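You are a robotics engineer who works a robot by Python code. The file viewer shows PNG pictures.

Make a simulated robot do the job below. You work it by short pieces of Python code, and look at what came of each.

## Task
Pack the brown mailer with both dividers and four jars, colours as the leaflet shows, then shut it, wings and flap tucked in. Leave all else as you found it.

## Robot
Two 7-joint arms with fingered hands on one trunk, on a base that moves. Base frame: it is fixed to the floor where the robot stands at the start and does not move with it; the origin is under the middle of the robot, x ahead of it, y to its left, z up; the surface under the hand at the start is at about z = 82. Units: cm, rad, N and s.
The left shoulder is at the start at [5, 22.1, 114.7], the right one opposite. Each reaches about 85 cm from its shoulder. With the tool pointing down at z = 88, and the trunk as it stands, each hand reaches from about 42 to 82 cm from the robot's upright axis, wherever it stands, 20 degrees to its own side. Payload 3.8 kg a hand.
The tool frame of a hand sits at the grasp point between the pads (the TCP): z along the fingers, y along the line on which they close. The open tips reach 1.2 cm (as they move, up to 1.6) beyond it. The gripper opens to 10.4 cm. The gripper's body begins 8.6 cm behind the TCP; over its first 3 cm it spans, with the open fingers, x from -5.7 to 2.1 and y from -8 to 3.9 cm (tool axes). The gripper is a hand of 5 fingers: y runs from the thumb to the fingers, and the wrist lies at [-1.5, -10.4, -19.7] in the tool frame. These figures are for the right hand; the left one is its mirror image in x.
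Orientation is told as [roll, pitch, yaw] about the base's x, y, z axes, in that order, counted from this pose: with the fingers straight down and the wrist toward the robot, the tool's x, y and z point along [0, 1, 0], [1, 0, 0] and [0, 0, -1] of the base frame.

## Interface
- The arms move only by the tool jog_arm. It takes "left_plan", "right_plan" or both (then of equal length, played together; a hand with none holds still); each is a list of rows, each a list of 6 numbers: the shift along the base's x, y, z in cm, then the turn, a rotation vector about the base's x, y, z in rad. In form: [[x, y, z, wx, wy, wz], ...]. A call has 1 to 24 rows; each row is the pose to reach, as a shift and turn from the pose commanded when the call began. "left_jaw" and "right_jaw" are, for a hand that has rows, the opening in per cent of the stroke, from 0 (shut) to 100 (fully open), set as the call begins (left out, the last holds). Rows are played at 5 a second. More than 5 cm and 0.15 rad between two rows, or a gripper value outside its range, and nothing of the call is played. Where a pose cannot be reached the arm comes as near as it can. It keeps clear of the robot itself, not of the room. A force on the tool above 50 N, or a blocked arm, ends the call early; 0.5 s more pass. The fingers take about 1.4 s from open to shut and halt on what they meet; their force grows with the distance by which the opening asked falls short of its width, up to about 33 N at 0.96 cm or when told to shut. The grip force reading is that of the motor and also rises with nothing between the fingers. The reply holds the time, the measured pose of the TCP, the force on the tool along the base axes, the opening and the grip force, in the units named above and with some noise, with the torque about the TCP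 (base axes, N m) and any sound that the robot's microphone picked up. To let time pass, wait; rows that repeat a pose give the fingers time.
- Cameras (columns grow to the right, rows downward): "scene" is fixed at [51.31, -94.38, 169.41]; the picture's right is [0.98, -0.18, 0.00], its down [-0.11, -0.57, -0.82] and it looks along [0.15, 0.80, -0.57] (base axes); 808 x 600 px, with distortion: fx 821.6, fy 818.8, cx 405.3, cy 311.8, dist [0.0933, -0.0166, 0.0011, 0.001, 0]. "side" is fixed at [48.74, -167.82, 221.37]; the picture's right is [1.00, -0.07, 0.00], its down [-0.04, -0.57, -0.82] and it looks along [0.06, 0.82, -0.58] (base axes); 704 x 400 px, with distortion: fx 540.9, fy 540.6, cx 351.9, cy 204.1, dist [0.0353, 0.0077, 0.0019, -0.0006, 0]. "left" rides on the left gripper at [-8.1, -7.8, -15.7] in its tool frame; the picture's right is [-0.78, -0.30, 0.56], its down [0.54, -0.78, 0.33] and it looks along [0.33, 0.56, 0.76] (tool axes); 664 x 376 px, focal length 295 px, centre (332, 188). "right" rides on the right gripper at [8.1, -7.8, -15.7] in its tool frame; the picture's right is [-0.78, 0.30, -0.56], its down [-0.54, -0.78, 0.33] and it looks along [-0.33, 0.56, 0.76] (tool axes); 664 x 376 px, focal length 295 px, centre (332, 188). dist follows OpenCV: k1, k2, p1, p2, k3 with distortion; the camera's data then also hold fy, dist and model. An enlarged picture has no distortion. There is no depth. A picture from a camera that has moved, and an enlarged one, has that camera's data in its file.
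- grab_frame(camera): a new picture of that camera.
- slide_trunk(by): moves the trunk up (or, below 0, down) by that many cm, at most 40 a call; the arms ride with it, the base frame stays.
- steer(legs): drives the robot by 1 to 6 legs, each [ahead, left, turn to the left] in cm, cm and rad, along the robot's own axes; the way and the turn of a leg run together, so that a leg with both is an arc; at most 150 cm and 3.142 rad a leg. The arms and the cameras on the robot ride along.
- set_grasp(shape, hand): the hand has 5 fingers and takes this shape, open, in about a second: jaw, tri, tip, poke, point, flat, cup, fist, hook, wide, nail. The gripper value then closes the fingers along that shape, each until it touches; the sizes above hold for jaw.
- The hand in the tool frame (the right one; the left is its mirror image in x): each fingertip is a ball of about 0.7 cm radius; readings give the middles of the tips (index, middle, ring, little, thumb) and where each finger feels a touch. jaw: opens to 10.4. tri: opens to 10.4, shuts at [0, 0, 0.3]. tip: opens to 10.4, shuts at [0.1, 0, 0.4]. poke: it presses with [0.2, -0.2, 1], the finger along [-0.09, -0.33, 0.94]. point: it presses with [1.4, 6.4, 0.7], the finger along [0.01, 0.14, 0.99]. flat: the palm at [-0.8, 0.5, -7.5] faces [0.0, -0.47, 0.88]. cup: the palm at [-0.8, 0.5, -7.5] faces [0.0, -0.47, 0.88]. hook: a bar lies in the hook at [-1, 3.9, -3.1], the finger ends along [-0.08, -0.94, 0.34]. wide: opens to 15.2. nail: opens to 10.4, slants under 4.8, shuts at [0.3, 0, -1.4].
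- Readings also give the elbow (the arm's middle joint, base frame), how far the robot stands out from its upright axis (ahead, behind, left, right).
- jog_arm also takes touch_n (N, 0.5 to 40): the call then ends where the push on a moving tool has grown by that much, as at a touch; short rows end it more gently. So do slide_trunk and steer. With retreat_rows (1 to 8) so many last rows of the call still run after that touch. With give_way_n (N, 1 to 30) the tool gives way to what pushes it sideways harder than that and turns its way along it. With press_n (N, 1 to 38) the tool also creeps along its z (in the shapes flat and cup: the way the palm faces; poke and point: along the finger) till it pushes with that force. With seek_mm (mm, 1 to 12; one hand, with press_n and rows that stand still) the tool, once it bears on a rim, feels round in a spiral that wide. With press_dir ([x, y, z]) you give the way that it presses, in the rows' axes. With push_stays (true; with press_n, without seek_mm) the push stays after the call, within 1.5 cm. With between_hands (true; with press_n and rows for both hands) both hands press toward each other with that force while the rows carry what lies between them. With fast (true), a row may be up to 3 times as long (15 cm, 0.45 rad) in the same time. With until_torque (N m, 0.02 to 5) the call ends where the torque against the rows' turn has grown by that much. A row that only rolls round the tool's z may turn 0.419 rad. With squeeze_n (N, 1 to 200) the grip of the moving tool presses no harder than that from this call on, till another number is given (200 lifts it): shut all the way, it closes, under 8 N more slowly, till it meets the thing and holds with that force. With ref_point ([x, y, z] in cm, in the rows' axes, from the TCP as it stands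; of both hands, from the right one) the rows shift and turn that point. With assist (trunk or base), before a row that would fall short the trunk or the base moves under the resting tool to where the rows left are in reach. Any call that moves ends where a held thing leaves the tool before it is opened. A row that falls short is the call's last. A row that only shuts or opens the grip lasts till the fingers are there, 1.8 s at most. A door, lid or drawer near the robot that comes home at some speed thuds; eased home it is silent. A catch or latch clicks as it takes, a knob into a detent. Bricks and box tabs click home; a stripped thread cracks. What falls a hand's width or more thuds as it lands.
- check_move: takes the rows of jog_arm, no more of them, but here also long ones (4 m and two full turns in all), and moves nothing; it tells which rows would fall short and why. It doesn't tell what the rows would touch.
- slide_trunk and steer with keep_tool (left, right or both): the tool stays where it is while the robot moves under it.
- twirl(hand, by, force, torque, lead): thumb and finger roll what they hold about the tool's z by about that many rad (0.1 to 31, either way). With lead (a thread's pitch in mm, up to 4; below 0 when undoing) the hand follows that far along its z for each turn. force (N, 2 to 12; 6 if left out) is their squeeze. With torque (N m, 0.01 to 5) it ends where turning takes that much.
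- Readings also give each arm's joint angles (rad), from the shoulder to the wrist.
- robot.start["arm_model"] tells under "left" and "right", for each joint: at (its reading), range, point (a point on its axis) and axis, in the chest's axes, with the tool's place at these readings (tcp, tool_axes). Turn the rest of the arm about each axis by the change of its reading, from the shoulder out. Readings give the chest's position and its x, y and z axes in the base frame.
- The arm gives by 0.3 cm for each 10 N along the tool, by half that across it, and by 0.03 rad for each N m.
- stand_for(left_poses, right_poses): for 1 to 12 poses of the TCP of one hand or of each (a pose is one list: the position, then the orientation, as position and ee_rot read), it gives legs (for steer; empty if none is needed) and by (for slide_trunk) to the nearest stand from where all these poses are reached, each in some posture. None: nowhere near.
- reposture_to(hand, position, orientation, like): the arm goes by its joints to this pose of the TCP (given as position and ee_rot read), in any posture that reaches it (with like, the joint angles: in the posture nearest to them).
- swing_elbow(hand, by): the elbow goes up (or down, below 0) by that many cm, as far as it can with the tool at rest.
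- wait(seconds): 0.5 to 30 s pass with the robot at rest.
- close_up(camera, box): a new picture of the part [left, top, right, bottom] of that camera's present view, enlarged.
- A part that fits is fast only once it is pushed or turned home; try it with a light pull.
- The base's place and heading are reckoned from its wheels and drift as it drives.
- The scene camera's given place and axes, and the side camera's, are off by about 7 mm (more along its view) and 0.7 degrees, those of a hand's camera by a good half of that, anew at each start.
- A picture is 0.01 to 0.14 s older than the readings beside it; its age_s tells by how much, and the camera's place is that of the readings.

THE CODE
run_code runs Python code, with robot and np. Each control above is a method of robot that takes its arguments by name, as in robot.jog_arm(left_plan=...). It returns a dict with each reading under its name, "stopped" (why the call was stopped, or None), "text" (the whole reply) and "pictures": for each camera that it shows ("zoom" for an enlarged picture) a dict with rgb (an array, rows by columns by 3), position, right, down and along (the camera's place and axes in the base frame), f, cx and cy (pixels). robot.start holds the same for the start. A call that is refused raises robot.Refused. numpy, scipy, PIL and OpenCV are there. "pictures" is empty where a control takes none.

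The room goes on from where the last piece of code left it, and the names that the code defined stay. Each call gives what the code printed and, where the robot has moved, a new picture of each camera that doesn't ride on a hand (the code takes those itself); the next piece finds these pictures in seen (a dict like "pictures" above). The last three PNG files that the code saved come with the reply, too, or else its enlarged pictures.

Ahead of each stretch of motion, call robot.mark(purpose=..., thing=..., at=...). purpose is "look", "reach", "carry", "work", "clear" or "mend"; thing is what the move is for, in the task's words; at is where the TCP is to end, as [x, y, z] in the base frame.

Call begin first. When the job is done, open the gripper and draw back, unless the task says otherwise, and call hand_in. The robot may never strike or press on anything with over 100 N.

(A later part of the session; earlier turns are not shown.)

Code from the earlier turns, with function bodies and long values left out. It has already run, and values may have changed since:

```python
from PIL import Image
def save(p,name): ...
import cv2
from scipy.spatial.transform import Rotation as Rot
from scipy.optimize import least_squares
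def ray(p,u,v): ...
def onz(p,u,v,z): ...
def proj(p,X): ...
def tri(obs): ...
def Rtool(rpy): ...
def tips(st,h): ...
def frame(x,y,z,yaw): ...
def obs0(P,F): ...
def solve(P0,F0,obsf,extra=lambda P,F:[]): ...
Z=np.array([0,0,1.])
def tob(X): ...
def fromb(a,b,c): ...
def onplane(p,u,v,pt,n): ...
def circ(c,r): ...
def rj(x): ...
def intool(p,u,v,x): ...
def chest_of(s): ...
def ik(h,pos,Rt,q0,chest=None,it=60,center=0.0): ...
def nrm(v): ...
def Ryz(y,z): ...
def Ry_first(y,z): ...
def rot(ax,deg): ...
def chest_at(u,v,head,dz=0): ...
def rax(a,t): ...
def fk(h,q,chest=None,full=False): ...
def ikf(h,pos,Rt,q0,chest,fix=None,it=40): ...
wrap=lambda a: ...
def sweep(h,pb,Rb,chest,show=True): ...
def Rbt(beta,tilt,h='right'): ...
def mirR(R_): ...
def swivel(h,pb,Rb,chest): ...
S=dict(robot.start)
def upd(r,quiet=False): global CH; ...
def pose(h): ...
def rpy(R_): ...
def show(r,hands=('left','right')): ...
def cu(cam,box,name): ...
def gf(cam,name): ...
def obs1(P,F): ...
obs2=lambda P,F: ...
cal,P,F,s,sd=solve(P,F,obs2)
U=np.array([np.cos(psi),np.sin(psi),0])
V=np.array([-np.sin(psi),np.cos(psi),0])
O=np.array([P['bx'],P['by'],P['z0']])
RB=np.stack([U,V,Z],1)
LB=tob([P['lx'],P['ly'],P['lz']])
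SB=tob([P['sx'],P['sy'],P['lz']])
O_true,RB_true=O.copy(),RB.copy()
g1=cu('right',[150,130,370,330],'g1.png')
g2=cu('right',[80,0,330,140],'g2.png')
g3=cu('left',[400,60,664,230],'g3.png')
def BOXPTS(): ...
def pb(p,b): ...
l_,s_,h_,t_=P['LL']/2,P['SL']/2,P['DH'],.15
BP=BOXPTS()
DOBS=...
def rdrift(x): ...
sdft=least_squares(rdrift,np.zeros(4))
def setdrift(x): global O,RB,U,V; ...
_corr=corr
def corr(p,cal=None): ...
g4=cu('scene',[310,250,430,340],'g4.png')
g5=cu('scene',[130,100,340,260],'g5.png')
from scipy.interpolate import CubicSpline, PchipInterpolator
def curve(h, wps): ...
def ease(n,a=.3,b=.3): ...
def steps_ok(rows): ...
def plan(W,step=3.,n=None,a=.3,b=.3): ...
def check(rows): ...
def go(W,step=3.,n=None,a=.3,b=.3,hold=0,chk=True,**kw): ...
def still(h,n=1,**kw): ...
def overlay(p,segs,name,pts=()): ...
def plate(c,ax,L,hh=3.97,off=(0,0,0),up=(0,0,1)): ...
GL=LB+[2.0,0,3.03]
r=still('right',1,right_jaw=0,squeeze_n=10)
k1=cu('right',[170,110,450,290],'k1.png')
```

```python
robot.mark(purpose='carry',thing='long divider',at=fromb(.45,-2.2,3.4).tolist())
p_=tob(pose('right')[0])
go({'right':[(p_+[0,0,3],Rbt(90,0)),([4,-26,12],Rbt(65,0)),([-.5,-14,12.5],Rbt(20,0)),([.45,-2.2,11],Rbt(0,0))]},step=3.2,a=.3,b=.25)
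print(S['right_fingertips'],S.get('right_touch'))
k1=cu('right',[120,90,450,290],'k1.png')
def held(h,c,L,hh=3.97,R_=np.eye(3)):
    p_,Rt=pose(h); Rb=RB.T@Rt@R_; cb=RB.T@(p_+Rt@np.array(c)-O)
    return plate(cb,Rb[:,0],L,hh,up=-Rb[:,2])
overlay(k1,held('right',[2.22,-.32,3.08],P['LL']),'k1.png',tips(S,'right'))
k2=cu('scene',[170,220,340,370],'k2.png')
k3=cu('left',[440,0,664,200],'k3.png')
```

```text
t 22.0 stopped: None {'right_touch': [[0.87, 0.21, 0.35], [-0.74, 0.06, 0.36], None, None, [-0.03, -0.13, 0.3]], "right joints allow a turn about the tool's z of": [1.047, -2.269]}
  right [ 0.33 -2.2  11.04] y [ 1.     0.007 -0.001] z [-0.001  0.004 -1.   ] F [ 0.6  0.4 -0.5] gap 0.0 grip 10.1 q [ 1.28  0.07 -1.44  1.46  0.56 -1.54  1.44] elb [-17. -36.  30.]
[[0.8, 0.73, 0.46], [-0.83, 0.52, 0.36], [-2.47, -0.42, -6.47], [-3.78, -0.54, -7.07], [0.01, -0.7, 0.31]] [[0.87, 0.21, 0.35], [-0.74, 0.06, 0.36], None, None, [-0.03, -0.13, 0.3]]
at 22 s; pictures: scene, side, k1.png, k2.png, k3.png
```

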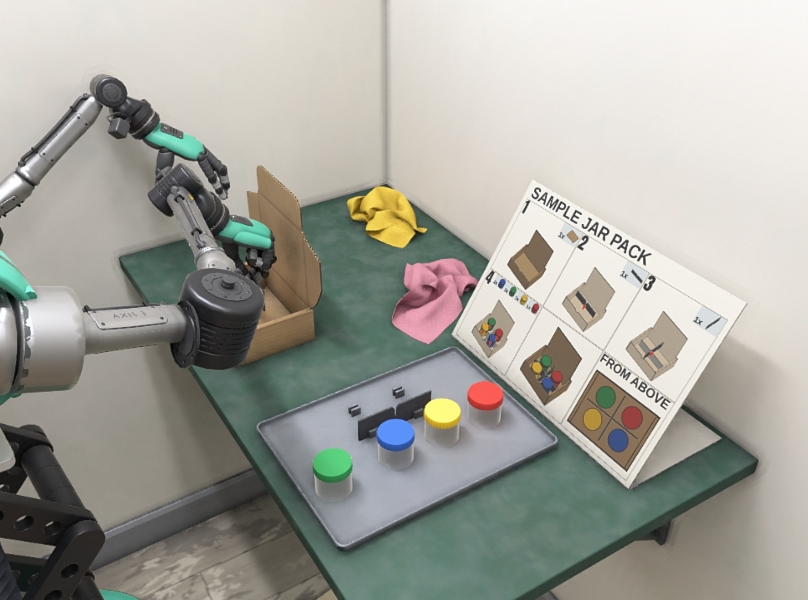

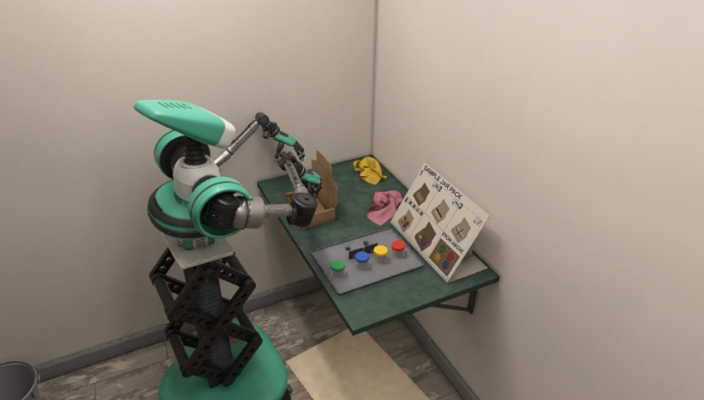

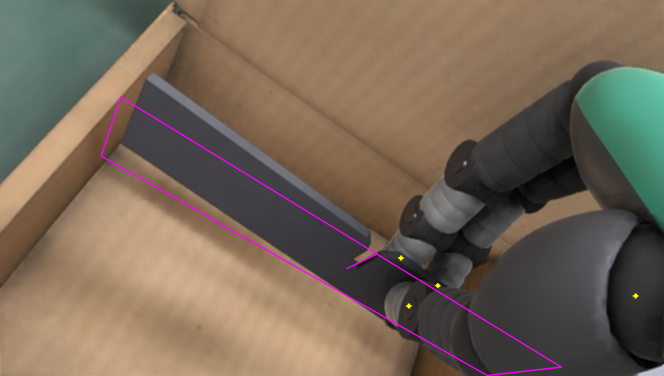

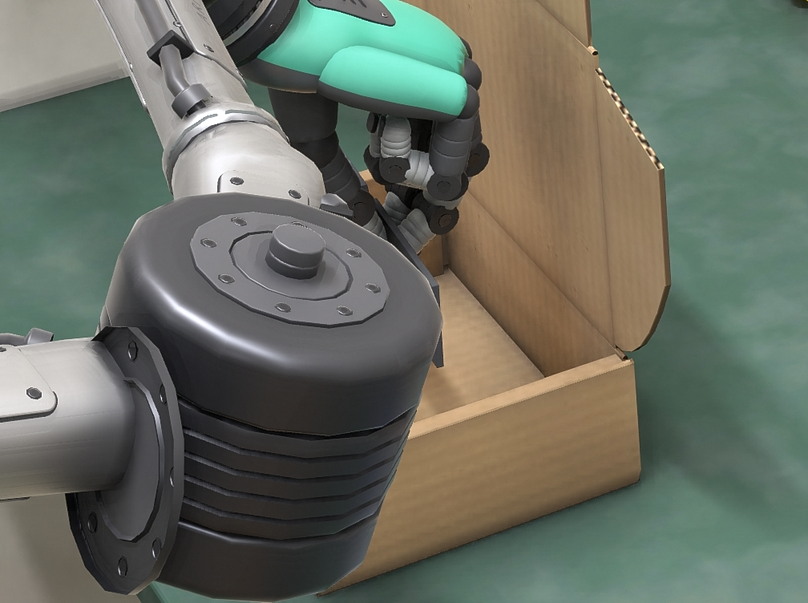

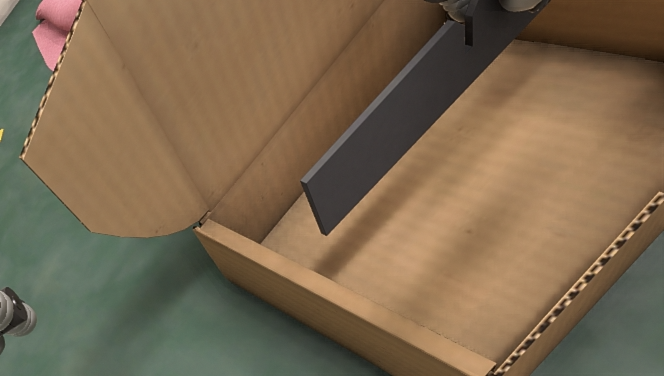

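```python
m1=cu('right',[150,115,350,265],'m1.png')
m2=cu('left',[560,0,664,135],'m2.png')
m3=cu('scene',[225,250,305,320],'m3.png')
```

```text
at 22 s; pictures: m1.png, m2.png, m3.png
```

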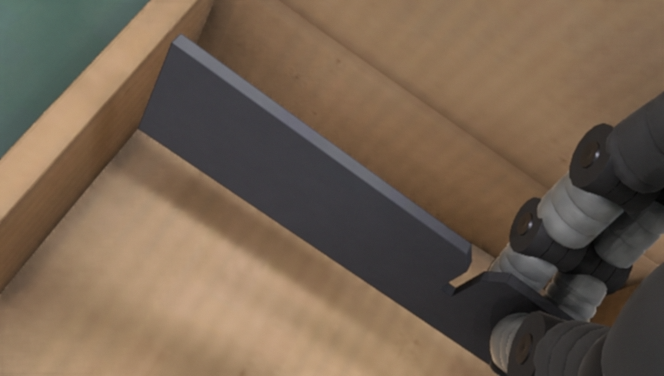

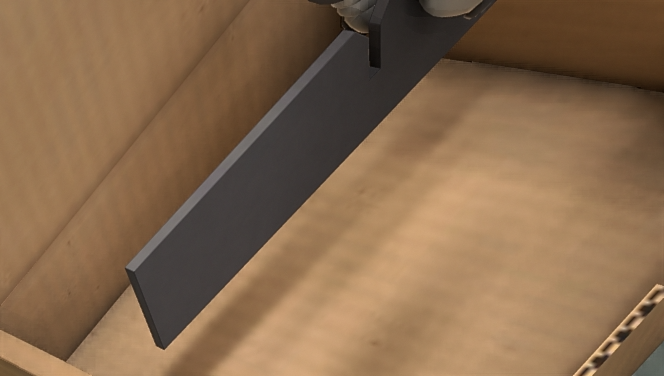

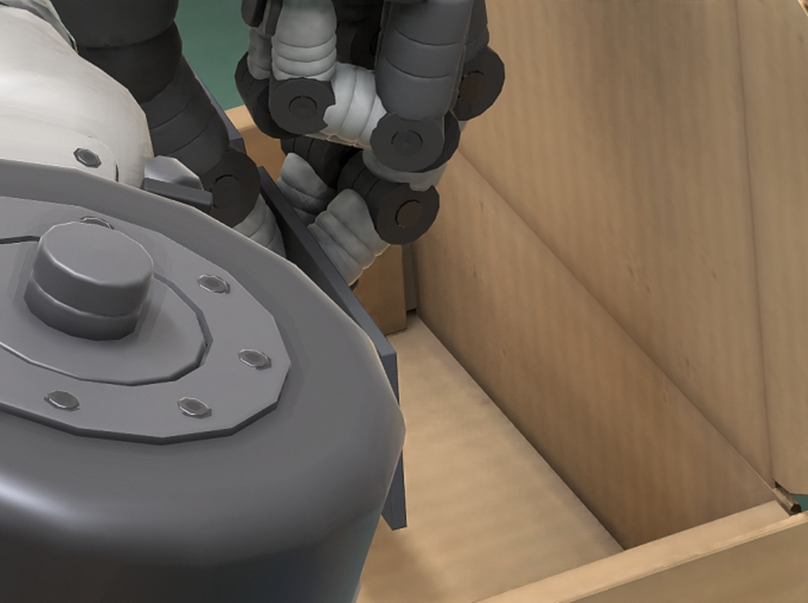

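```python
def fitpose(obs,c0_,R0_):
    # obs: (picture, point in the plate's frame, u, v, sigma); pose in the box frame
    cs={id(o[0]):corr(o[0]) for o in obs}
    def res(x):
        R_=Rot.from_rotvec(x[3:]).as_matrix()@R0_
        return np.concatenate([(proj(cs[id(p)],fromb(*(c0_+x[:3]+R_@np.array(b))))[0]-[u,v])/sg for p,b,u,v,sg in obs])
    s_=least_squares(res,np.zeros(6)); sd_=np.sqrt(np.diag(np.linalg.pinv(s_.jac.T@s_.jac)))
    print('centre',(c0_+s_.x[:3]).round(2),'rot deg',np.degrees(s_.x[3:]).round(2),'sd',sd_[:3].round(2),np.degrees(sd_[3:]).round(2),'res',s_.fun.round(1))
    return c0_+s_.x[:3],Rot.from_rotvec(s_.x[3:]).as_matrix()@R0_
# plate frame = box axes when in place: x normal (to the back), y along (left), z up; origin at the bottom's middle
l_=8.03; h_=3.98; t_=.15
cL,RL=fitpose([(m1,(-t_,l_,h_),172,42,1.5),(m1,(t_,l_,h_),181,35,1.5),(m1,(-t_,l_,0),138,128,1.5),(m1,(t_,.58,h_),471,244,2),(m1,(-t_,-.19,2.0),453,295,2.5),
 (m2,(-t_,l_,h_),134,272,1.5),(m2,(t_,l_,h_),125,268,1.5),(m2,(-t_,l_,0),164,350,1.5),(m2,(t_,.58,h_),345,30,2),(m2,(-t_,-.19,2.0),380,67,2.5),
 (m3,(t_,-l_,h_),397,352,2),(m3,(t_,-l_,0),407,527,2),(m3,(-t_,-l_,0),393,531,2)],np.array([.4,0,8.]),np.eye(3))
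# floor height from two views of its back left corner
print('floor',tob(tri([(corr(m3),414,310),(corr(k1),178,71)])[0]))
```

```text
centre [ 0.29 -0.13  7.7 ] rot deg [-0.81  2.57 -4.35] sd [0.02 0.02 0.02] [0.19 0.4  0.13] res [-1.5  2.3 -1.3  1.1 -0.3  1.6 -2.1 -0.  -2.2  0.1 -2.  -1.5 -2.1 -1.7
 -0.6 -2.2 -2.  -2.2 -0.5 -1.8 -0.6  0.4  0.4  0.4 -0.   0.3]
floor [7.49 8.66 1.2 ]
at 22 s; pictures: none, as the robot has not moved
```

```python
def fitpose(obs,c0_,R0_,fixed=(),sig=.12):
    cams=sorted({o[0]['cam'] for o in list(obs)+list(fixed)}); cs={id(o[0]):corr(o[0]) for o in list(obs)+list(fixed)}
    def res(x):
        R_=Rot.from_rotvec(x[3:6]).as_matrix()@R0_; off={c:x[6+3*i:9+3*i] for i,c in enumerate(cams)}
        return np.concatenate([(proj(cs[id(p)],fromb(*(c0_+x[:3]+R_@np.array(b)+off[p['cam']])))[0]-[u,v])/sg for p,b,u,v,sg in obs]+[(proj(cs[id(p)],fromb(*(np.array(b)+off[p['cam']])))[0]-[u,v])/sg for p,b,u,v,sg in fixed]+[x[6:]/sig])
    s_=least_squares(res,np.zeros(6+3*len(cams))); sd_=np.sqrt(np.diag(np.linalg.pinv(s_.jac.T@s_.jac)))
    print('centre',(c0_+s_.x[:3]).round(2),'rot deg',np.degrees(s_.x[3:6]).round(2),'sd',sd_[:3].round(2),np.degrees(sd_[3:6]).round(2),'off',dict(zip(cams,s_.x[6:].reshape(-1,3).round(2))),'res',s_.fun.round(1))
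    return c0_+s_.x[:3],Rot.from_rotvec(s_.x[3:6]).as_matrix()@R0_
OB=[(m1,(-t_,l_,h_),172,42,1.5),(m1,(t_,l_,h_),181,35,1.5),(m1,(-t_,l_,0),138,128,1.5),(m1,(t_,.58,h_),471,244,2),(m1,(-t_,-.19,2.0),453,295,2.5),
 (m2,(-t_,l_,h_),134,272,1.5),(m2,(t_,l_,h_),125,268,1.5),(m2,(-t_,l_,0),164,350,1.5),(m2,(t_,.58,h_),345,30,2),(m2,(-t_,-.19,2.0),380,67,2.5),
 (m3,(t_,-l_,h_),397,352,2),(m3,(t_,-l_,0),407,527,2),(m3,(-t_,-l_,0),393,531,2)]
cL,RL=fitpose(OB,np.array([.4,0,8.]),np.eye(3),fixed=[(k1,BP['BLt'],172,3,2),(k3,BP['BLt'],194,230,2),(k2,BP['BRt'],634,359,2)])
def boxsegs():
    D,W,H=P['D']/2,P['W']/2,P['H']; w=9.15; d=7.17
    sg=[]
    for s_ in(-1,1): sg+=[((-D,s_*W,H),(D,s_*W,H)),((-d,s_*w,H),(d,s_*w,H)),((-d,s_*w,.3),(d,s_*w,.3))]
    return sg+[((d,-w,.3),(d,w,.3)),((-d,-w,H),(-d,w,H))]
for p,nm in((m1,'m1.png'),(k3,'m2.png'),(m3,'m3.png')):
    overlay(p,plate(cL+RL[:,0]*(-t_ if p is not m3 else t_),RL[:,1],2*l_,h_,up=RL[:,2])+boxsegs(),nm)
```

```text
centre [ 0.26 -0.    7.73] rot deg [-0.03  2.38 -4.03] sd [0.05 0.05 0.07] [0.32 0.41 0.27] off {'left': array([-0.06, -0.02, -0.07]), 'right': array([ 0.04, -0.12,  0.09]), 'scene': array([ 0.04, -0.  ,  0.03])} res [ 0.2  0.9  0.5 -0.5 -0.2 -0.1 -0.1  0.  -1.  -0.   0.   0.  -0.1 -0.1
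  0.2  0.4 -0.4 -0.4  0.3  0.1 -0.4  0.4  0.4 -0.3 -0.  -0.5 -0.8 -0.8
 -0.4 -0.5 -0.1  1.1 -0.5 -0.1 -0.6  0.3 -1.   0.7  0.3 -0.   0.2]
at 22 s; pictures: m1.png, m2.png, m3.png
```

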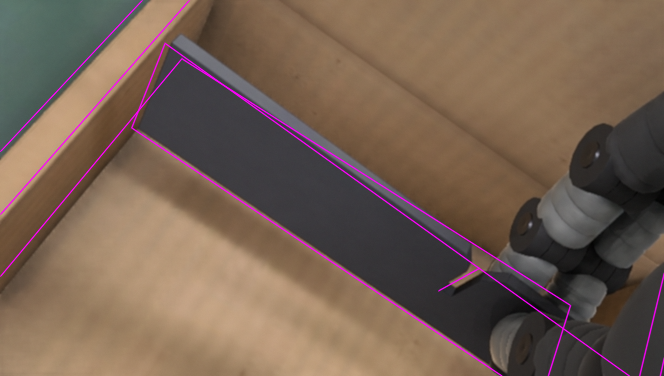

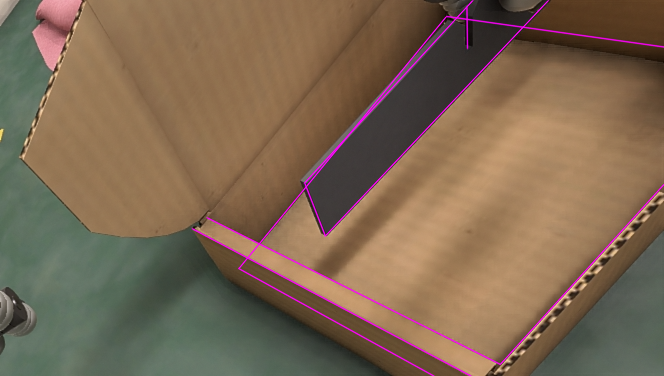

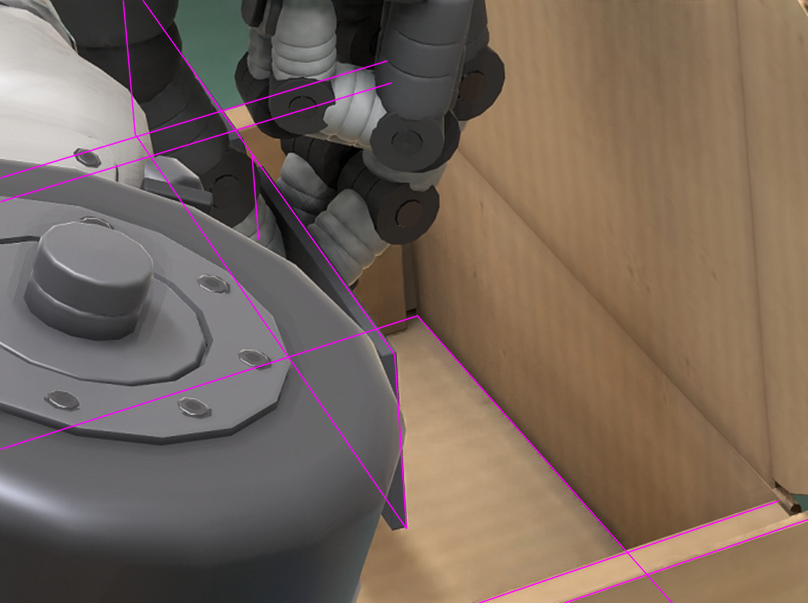

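```python
def poseb(h):
    p_,R_=pose(h); return RB.T@(p_-O),RB.T@R_
def attach(h,c,R_):
    p_,Rh=poseb(h); return Rh.T@(c-p_),Rh.T@R_
def handfor(att,c,R_=np.eye(3)):
    Rh=R_@att[1].T; return np.array(c)-Rh@att[0],Rh
def objpose(h,att):
    p_,Rh=poseb(h); return p_+Rh@att[0],Rh@att[1]
attL=attach('right',cL,RL); print(attL[0].round(2))
go({'right':[handfor(attL,[.3,0,5.5]),handfor(attL,[.3,0,.75])]},n=8)
c_,R_=objpose('right',attL); print(c_.round(2),np.degrees(Rot.from_matrix(R_).as_rotvec()).round(2),S['right_fingertips'])
m1=cu('right',[150,115,350,265],'m1.png')
m2=cu('left',[500,30,664,170],'m2.png')
m3=cu('scene',[205,260,325,350],'m3.png')
for p in (m1,m2,m3): print(p['cam'],[pb(p,c_+R_@np.array(b)) for b in [(-t_,l_,h_),(t_,l_,h_),(-t_,l_,0),(t_,.58,h_),(-t_,-.19,2.0),(t_,-l_,h_)]])
```

```text
[ 2.18 -0.05  3.31]
t 23.9 stopped: None {'right_touch': [[0.9, 0.15, 0.34], [-0.79, 0.07, 0.27], None, None, [0.02, -0.21, 0.26]], "right joints allow a turn about the tool's z of": [0.873, -2.094]}
  right [ 0.32 -2.2   4.04] y [0.997 0.07  0.039] z [ 0.039  0.003 -0.999] F [ 0.3  0.2 -0.8] gap 0.0 grip 10.1 q [ 1.19  0.08 -1.55  1.41  0.45 -1.38  1.46] elb [-18. -36.  27.]
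[ 0.24 -0.02  0.72] [-0.16  0.07 -0.37] [[0.8, 0.73, 0.46], [-0.83, 0.52, 0.36], [-2.47, -0.42, -6.47], [-3.78, -0.54, -7.07], [0.01, -0.7, 0.31]]
right [array([162.2,  48. ]), array([171.7,  39. ]), array([129.6, 131.9]), array([461.5, 247.8]), array([442. , 298.5]), array([717.3, 432.2])]
left [array([209. , 308.2]), array([200.8, 304.2]), array([223.9, 356. ]), array([358.6, 120. ]), array([383.5, 140.4]), array([ 554.8, -109. ])]
scene [array([178. , 139.9]), array([188.4, 136.7]), array([195. , 260.8]), array([297.8, 269.6]), array([306.7, 349.1]), array([434.4, 435.5])]
at 24 s; pictures: scene, side, m1.png, m2.png, m3.png
```

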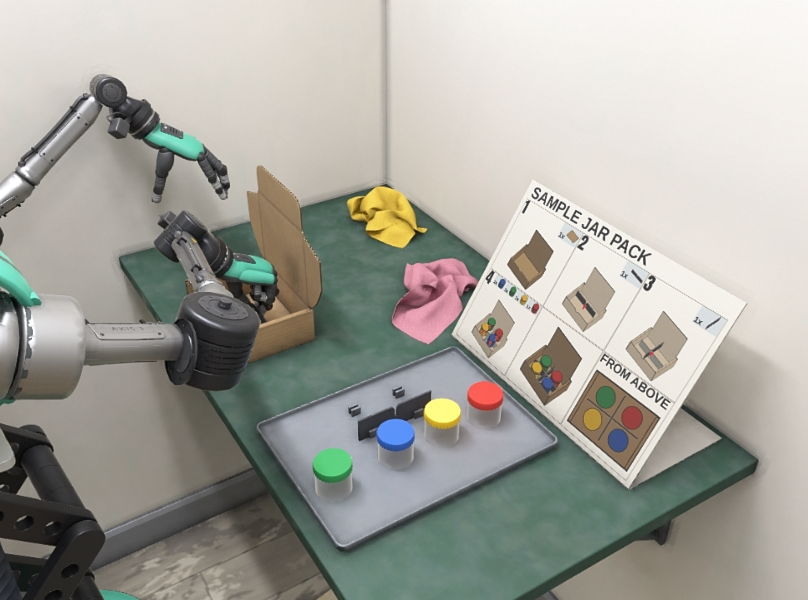

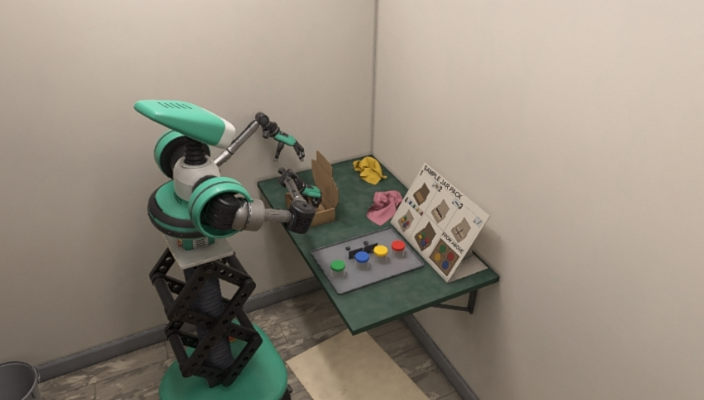

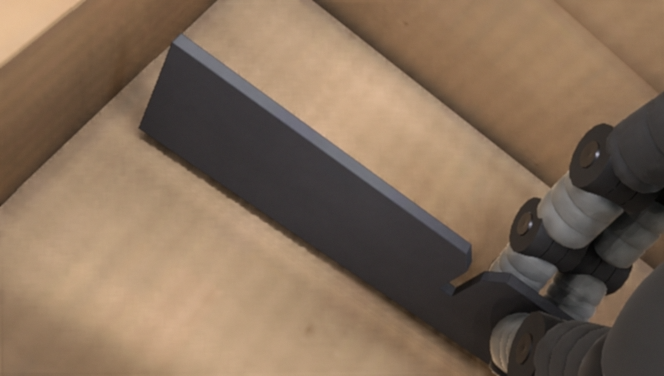

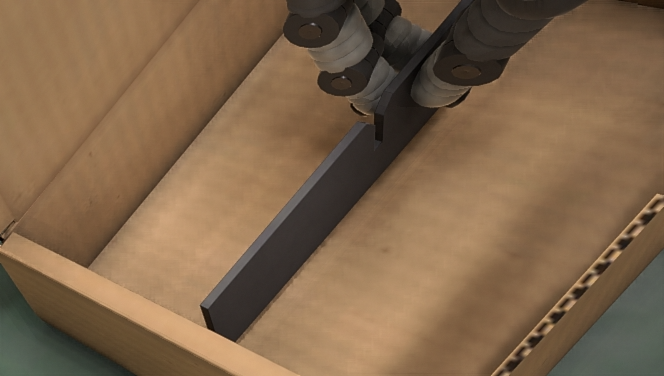

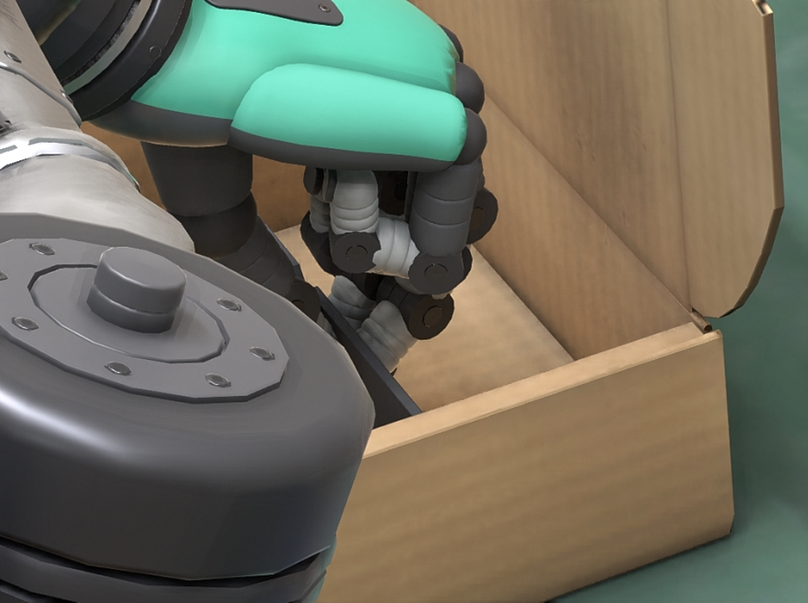

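```python
def down(h,d,n,touch,**kw):
    r=robot.jog_arm(**{h+'_plan':[[0,0,-d*(i+1)/n,0,0,0] for i in range(n)]},touch_n=touch,**kw); upd(r,True); show(r,(h,)); return r
r=down('right',.8,7,1.5)
c_,R_=objpose('right',attL); print(c_.round(2),np.degrees(Rot.from_matrix(R_).as_rotvec()).round(2),S['right_fingertips'],S['right_wrist_torque'])
m1=cu('right',[150,115,350,265],'m1.png')
m2=cu('left',[500,30,664,170],'m2.png')
```

```text
t 25.7 stopped: None {'right_touch': [[0.87, 0.21, 0.37], [-0.92, 0.02, 0.32], None, None, [-0.02, -0.16, 0.29]], "right joints allow a turn about the tool's z of": [0.873, -2.094]}
  right [ 0.31 -2.1   3.25] y [0.997 0.068 0.041] z [ 0.041  0.002 -0.999] F [ 0.1 -0.4  1. ] gap 0.0 grip 10.0 q [ 1.18  0.07 -1.55  1.39  0.44 -1.36  1.46] elb [-18. -36.  27.]
[ 0.25  0.07 -0.07] [-0.21 -0.05 -0.48] [[0.8, 0.73, 0.46], [-0.97, 0.57, 0.26], [-2.47, -0.42, -6.47], [-3.78, -0.54, -7.07], [0.01, -0.7, 0.31]] [-0.01, 0.01, 0.0]
at 26 s; pictures: scene, side, m1.png, m2.png
```

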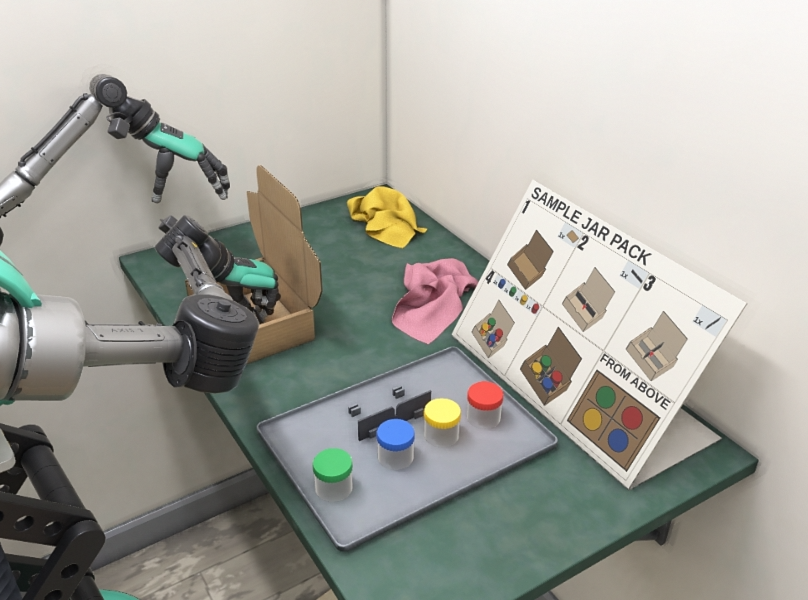

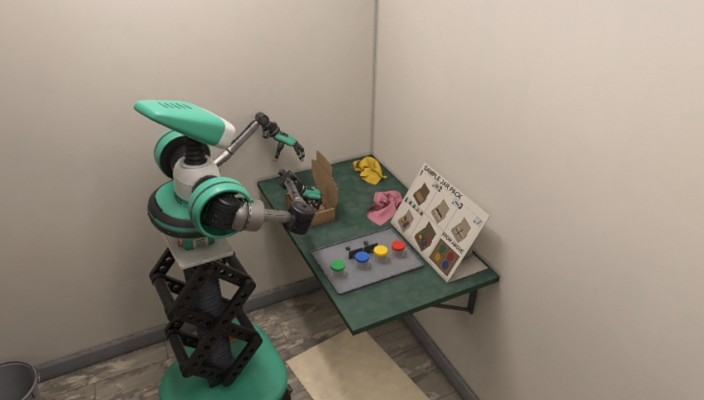

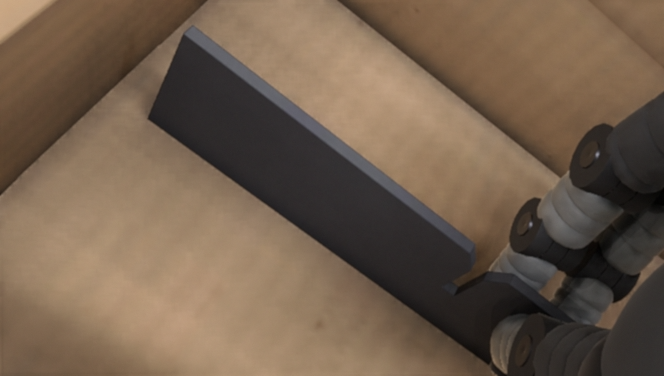

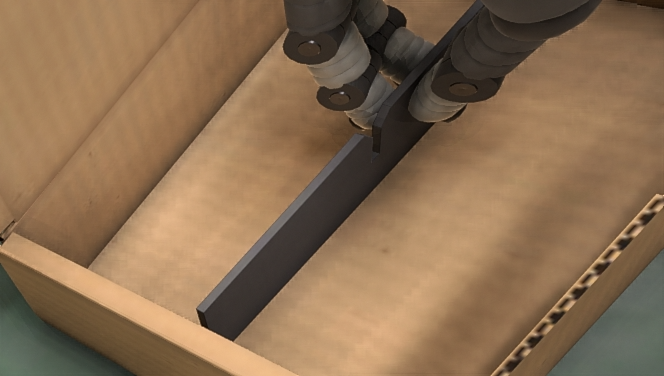

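```python
m3=cu('scene',[205,260,325,350],'m3.png')
m4=cu('right',[60,60,330,290],'m4.png')
OB=[(m1,(-t_,l_,h_),183,34,1.5),(m1,(t_,l_,h_),193,25,1.5),(m1,(-t_,l_,0),148,118,1.5),(m1,(t_,.58,h_),474,244,2),(m1,(-t_,-.19,2.0),453,294,2.5),
 (m2,(-t_,l_,h_),204,314,1.5),(m2,(t_,l_,h_),196,310,1.5),(m2,(t_,.58,h_),359,135,2),(m2,(-t_,-.19,2.0),380,152,2.5)]
cL,RL=fitpose(OB,np.array([.3,0,0.]),np.eye(3))
overlay(m3,plate(cL+RL[:,0]*t_,RL[:,1],2*l_,h_,up=RL[:,2])+boxsegs(),'m3.png',tips(S,'right'))
overlay(m4,plate(cL-RL[:,0]*t_,RL[:,1],2*l_,h_,up=RL[:,2])+boxsegs(),'m4.png',tips(S,'right'))
r=upd(robot.wait(seconds=.5),True); print(r['right_force'],r['right_wrist_torque'],r['left_force'])
```

```text
centre [ 0.41 -0.16 -0.  ] rot deg [-0.19 -0.87 -2.44] sd [0.1  0.1  0.12] [0.47 0.65 0.36] off {'left': array([-0.08,  0.1 , -0.07]), 'right': array([ 0.08, -0.1 ,  0.07])} res [-0.1 -0.1 -0.3  0.2  0.2 -0.1 -0.1 -0.1 -0.2  0.3 -0.  -0.1  0.2 -0.3
 -0.8 -0.6  0.6  0.6 -0.7  0.8 -0.5  0.7 -0.8  0.5]
[-0.1, 0.0, -0.1] [0.05, 0.01, -0.01] [0.0, 0.4, 0.9]
at 26 s; pictures: scene, side, m3.png, m4.png
```

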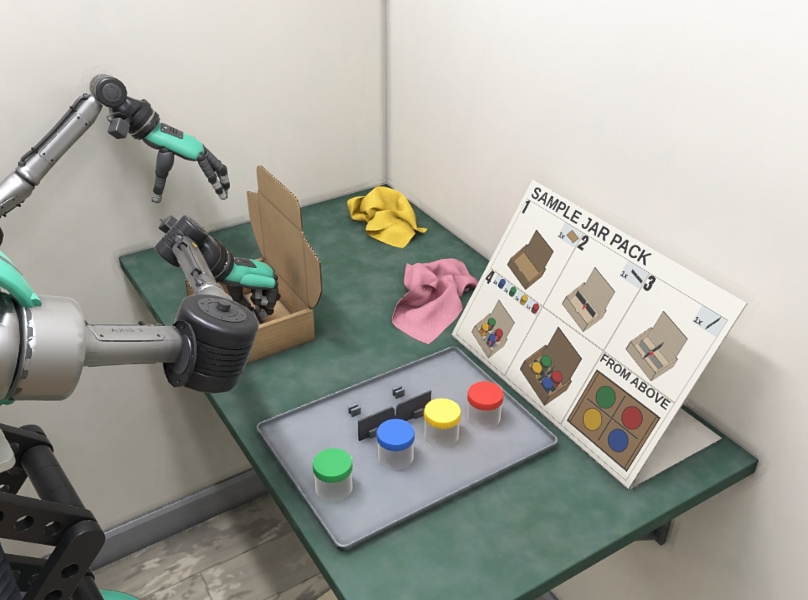

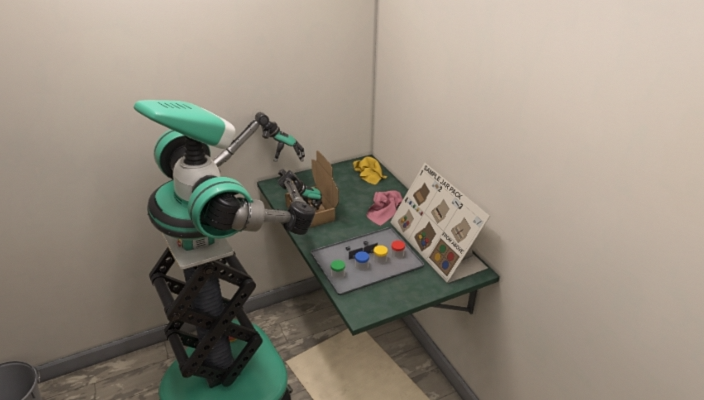

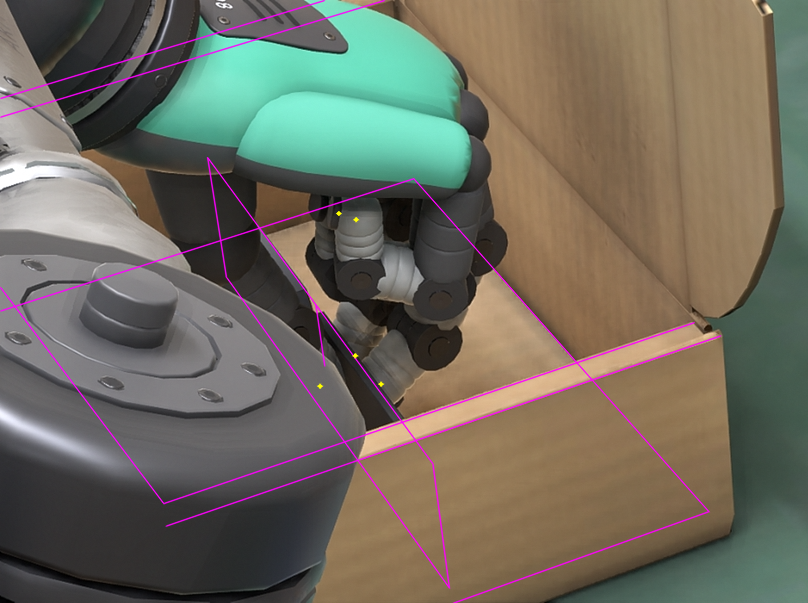

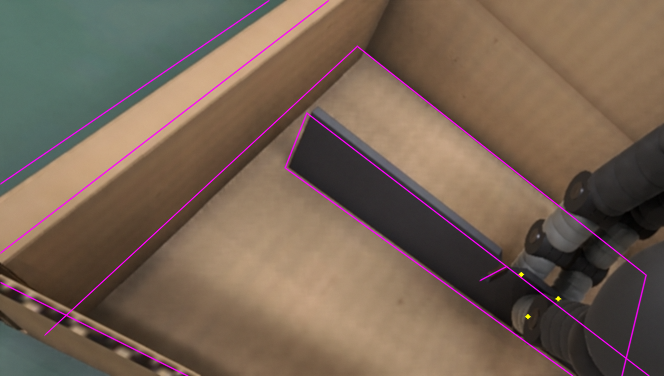

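```python
r=down('right',.35,6,1.2)
print(S['right_fingertips'],S['right_wrist_torque'])
m1=cu('right',[150,115,350,265],'m1.png')
m2=cu('left',[500,30,664,170],'m2.png')
```

```text
t 27.4 stopped: stopped in row 3 (right hand): the force on the tool changed by as much as was asked; the commanded pose now lies on the row's line, as far along as the tool got {'right_touch': [[0.93, 0.08, 0.35], [-0.89, -0.12, 0.29], None, None, [-0.16, -0.24, 0.3]], "right joints allow a turn about the tool's z of": [0.873, -2.094], 'stopped in row 3 (right hand)': "the force on the tool changed by as much as was asked; the commanded pose now lies on the row's line, as far along as the tool got"}
  right [ 0.31 -2.1   3.23] y [0.997 0.068 0.039] z [ 0.039  0.002 -0.999] F [ 0.4 -0.5  0.7] gap 0.0 grip 10.3 q [ 1.18  0.07 -1.55  1.39  0.44 -1.36  1.46] elb [-18. -36.  27.]
[[0.88, 0.65, 0.36], [-0.97, 0.39, 0.33], [-2.47, -0.42, -6.47], [-3.78, -0.54, -7.07], [-0.04, -0.9, 0.33]] [-0.01, -0.02, 0.01]
at 27 s; pictures: scene, side, m1.png, m2.png
```

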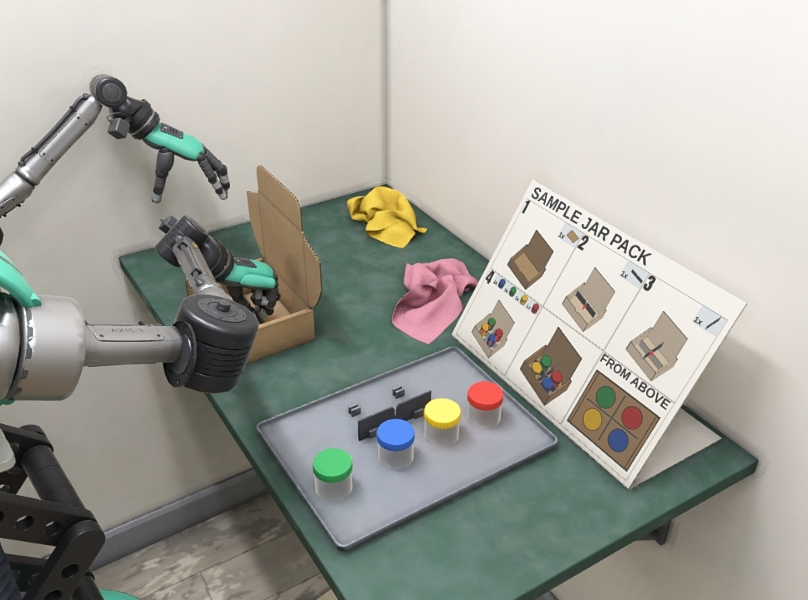

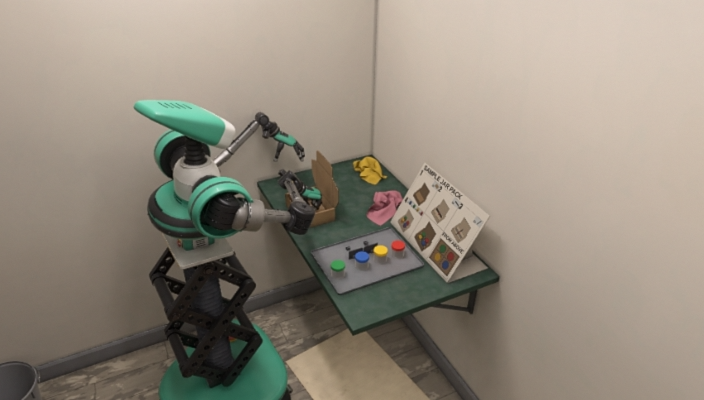

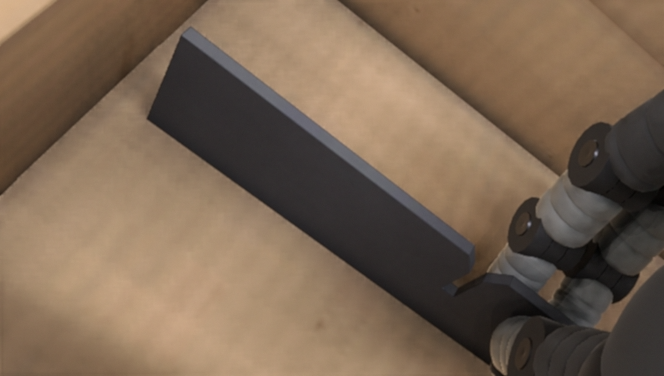

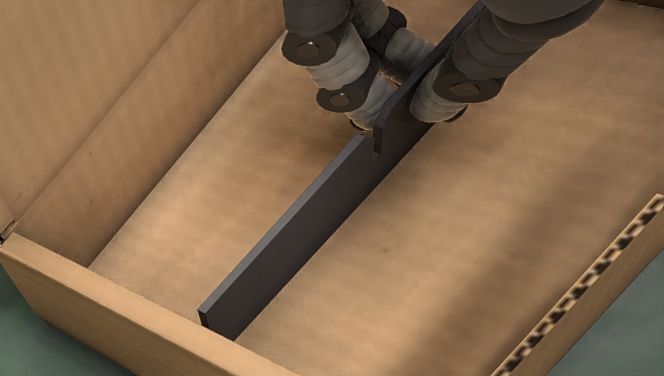

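```python
robot.mark(purpose='clear',thing='long divider',at=fromb(0,-2.2,11).tolist())
r=still('right',1,right_jaw=22)
print(S['right_fingertips'])
m1=cu('right',[150,115,350,265],'m1.png')
m2=cu('left',[500,30,664,170],'m2.png')
```

```text
t 29.1 stopped: None {'left_mean force': [0.1, 0.11, -0.01], 'right_mean force': [0.23, -0.04, 0.49], "right joints allow a turn about the tool's z of": [0.873, -2.094]}
  right [ 0.32 -2.09  3.2 ] y [0.997 0.068 0.039] z [ 0.039 -0.    -0.999] F [ 0.6  0.2 -0.7] gap 2.17 grip 0.1 q [ 1.18  0.07 -1.55  1.39  0.44 -1.36  1.46] elb [-18. -36.  27.]
[[0.92, 1.8, 0.34], [-0.84, 1.87, 0.4], [-2.53, -0.66, -5.64], [-3.68, -0.81, -6.25], [-0.06, -1.9, 0.32]]
at 29 s; pictures: scene, side, m1.png, m2.png
```

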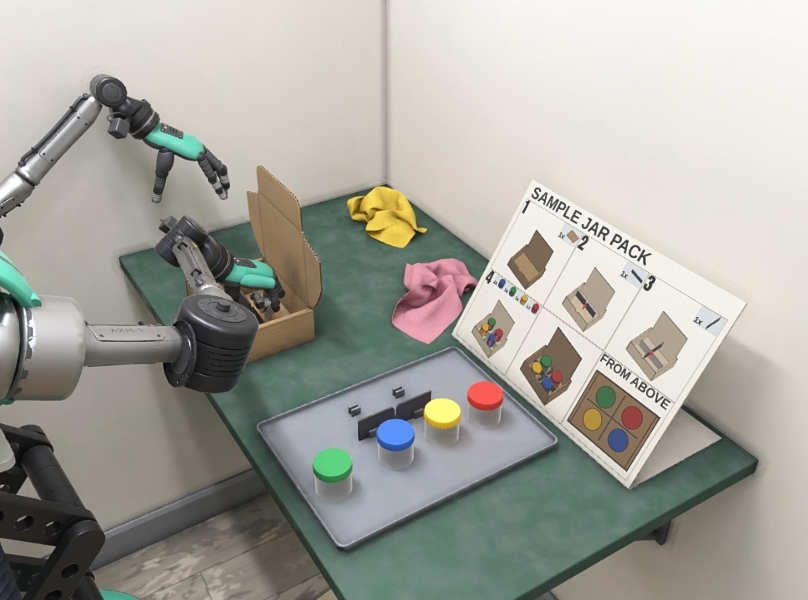

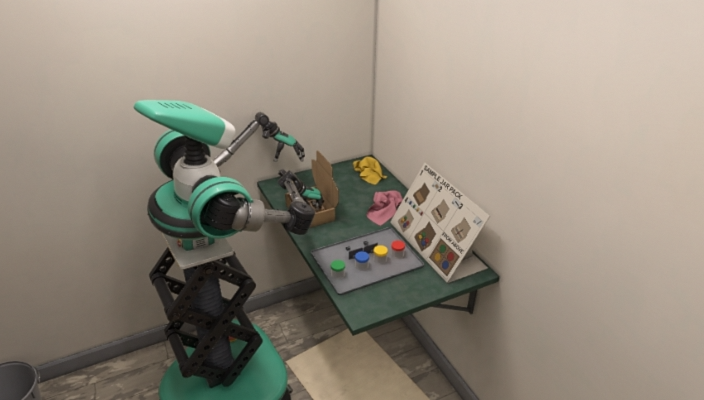

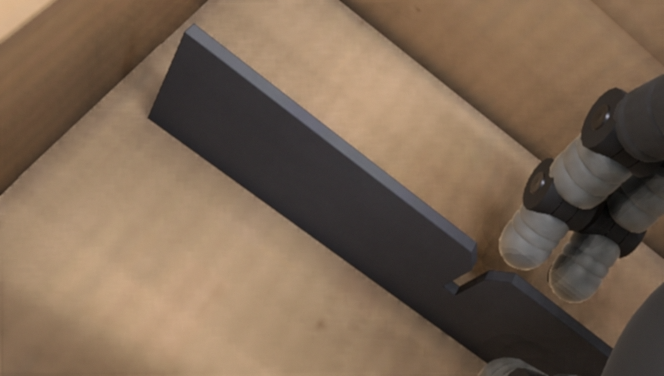

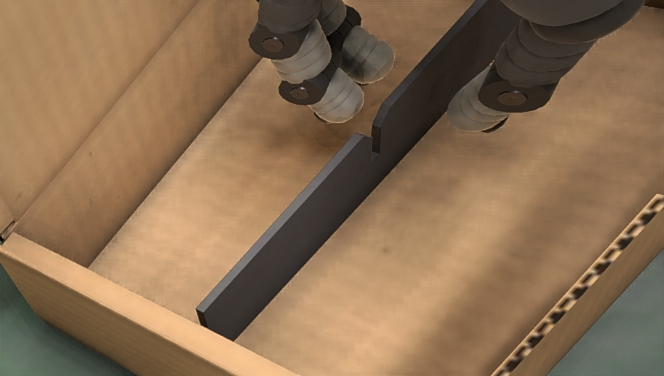

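```python
GS=SB+[.6,0,3.1]
p_,R_=poseb('right')
robot.mark(purpose='reach',thing='short divider',at=fromb(*GS).tolist())
go({'right':[(p_+[0,0,5],R_),([-.5,-8,11.5],Rbt(8,0)),([-.5,-16,12],Rbt(28,0)),([4,-28,11.5],Rbt(72,0)),(GS+[0,0,3.4],Rbt(90,0))]},step=3.2,a=.3,b=.25)
k1=cu('right',[170,110,450,376],'k1.png')
overlay(k1,plate(SB,[1,0,0],P['SL'],off=(0,-.15,0)),'k1.png',tips(S,'right'))
k2=cu('scene',[340,330,480,450],'k2.png')
k3=cu('scene',[180,260,330,370],'k3.png')
```

```text
t 33.9 stopped: None {"right joints allow a turn about the tool's z of": [3.84, -0.698]}
  right [  8.55 -35.73   6.9 ] y [-0.002  1.     0.006] z [-0.004  0.006 -1.   ] F [-0.5 -0.5  0.2] gap 2.17 grip 0.0 q [ 1.21  0.74 -1.23  1.06  1.92 -1.26 -1.35] elb [-21. -55.  31.]
at 34 s; pictures: scene, side, k1.png, k2.png, k3.png
```

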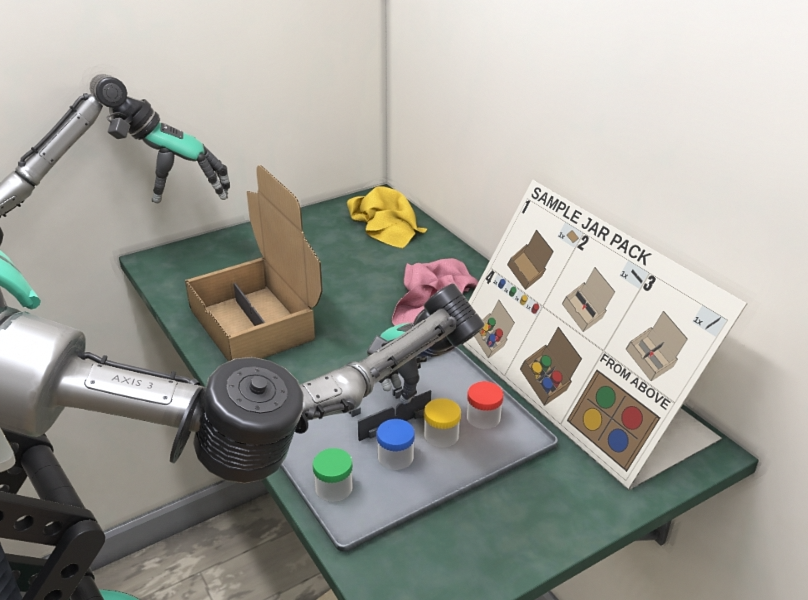

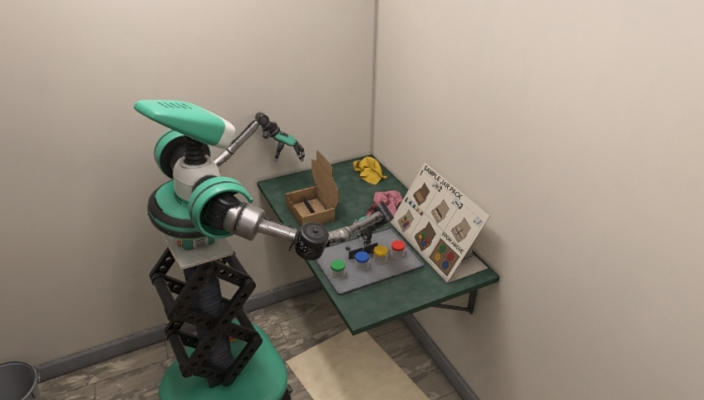

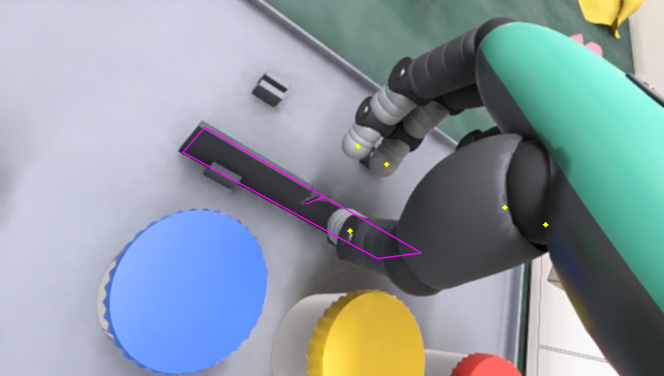

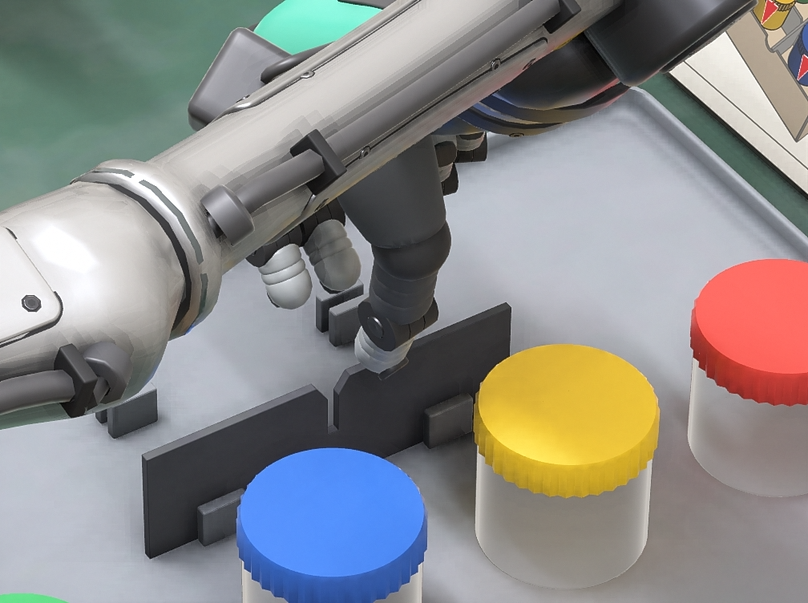

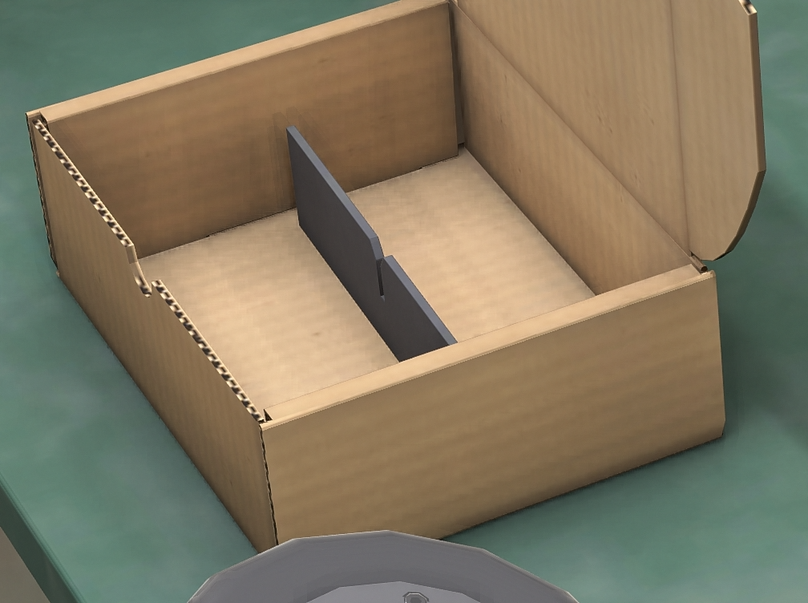

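```python
go({'right':[(GS+[-.05,0,0.05],Rbt(90,0))]},n=4)
r=still('right',1,right_jaw=0,squeeze_n=10)
print(S['right_fingertips'])
k1=cu('right',[170,110,450,290],'k1.png')
overlay(k1,plate(SB,[1,0,0],P['SL'],off=(0,-.15,0)),'k1.png',tips(S,'right'))
k2=cu('scene',[340,350,460,450],'k2.png')
k3=cu('left',[480,0,664,170],'k3.png')
```

```text
t 35.2 stopped: None {"right joints allow a turn about the tool's z of": [3.84, -0.524]}
  right [  8.52 -35.75   3.19] y [ 0.     1.    -0.007] z [-0.    -0.007 -1.   ] F [-0.2  0.7 -0.1] gap 2.17 grip 0.1 q [ 1.18  0.71 -1.27  1.    1.93 -1.21 -1.4 ] elb [-21. -54.  30.]
t 36.5 stopped: None {'left_mean force': [0.03, -0.02, 0.18], 'right_mean force': [-0.03, 0.13, 0.16], 'right_touch': [[0.86, 0.02, 0.47], [-0.95, 0.04, 0.45], None, None, [0.05, -0.33, 0.23]], "right joints allow a turn about the tool's z of": [3.84, -0.524]}
  right [  8.51 -35.72   3.2 ] y [ 0.     1.    -0.007] z [-0.    -0.007 -1.   ] F [-0.4  0.5  0.6] gap 0.02 grip 10.0 q [ 1.18  0.72 -1.27  1.    1.93 -1.21 -1.4 ] elb [-21. -54.  30.]
[[0.8, 0.54, 0.45], [-0.98, 0.55, 0.23], [-2.48, -0.68, -5.75], [-3.61, -0.76, -6.37], [0.04, -0.92, 0.4]]
at 36 s; pictures: scene, side, k1.png, k2.png, k3.png
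```

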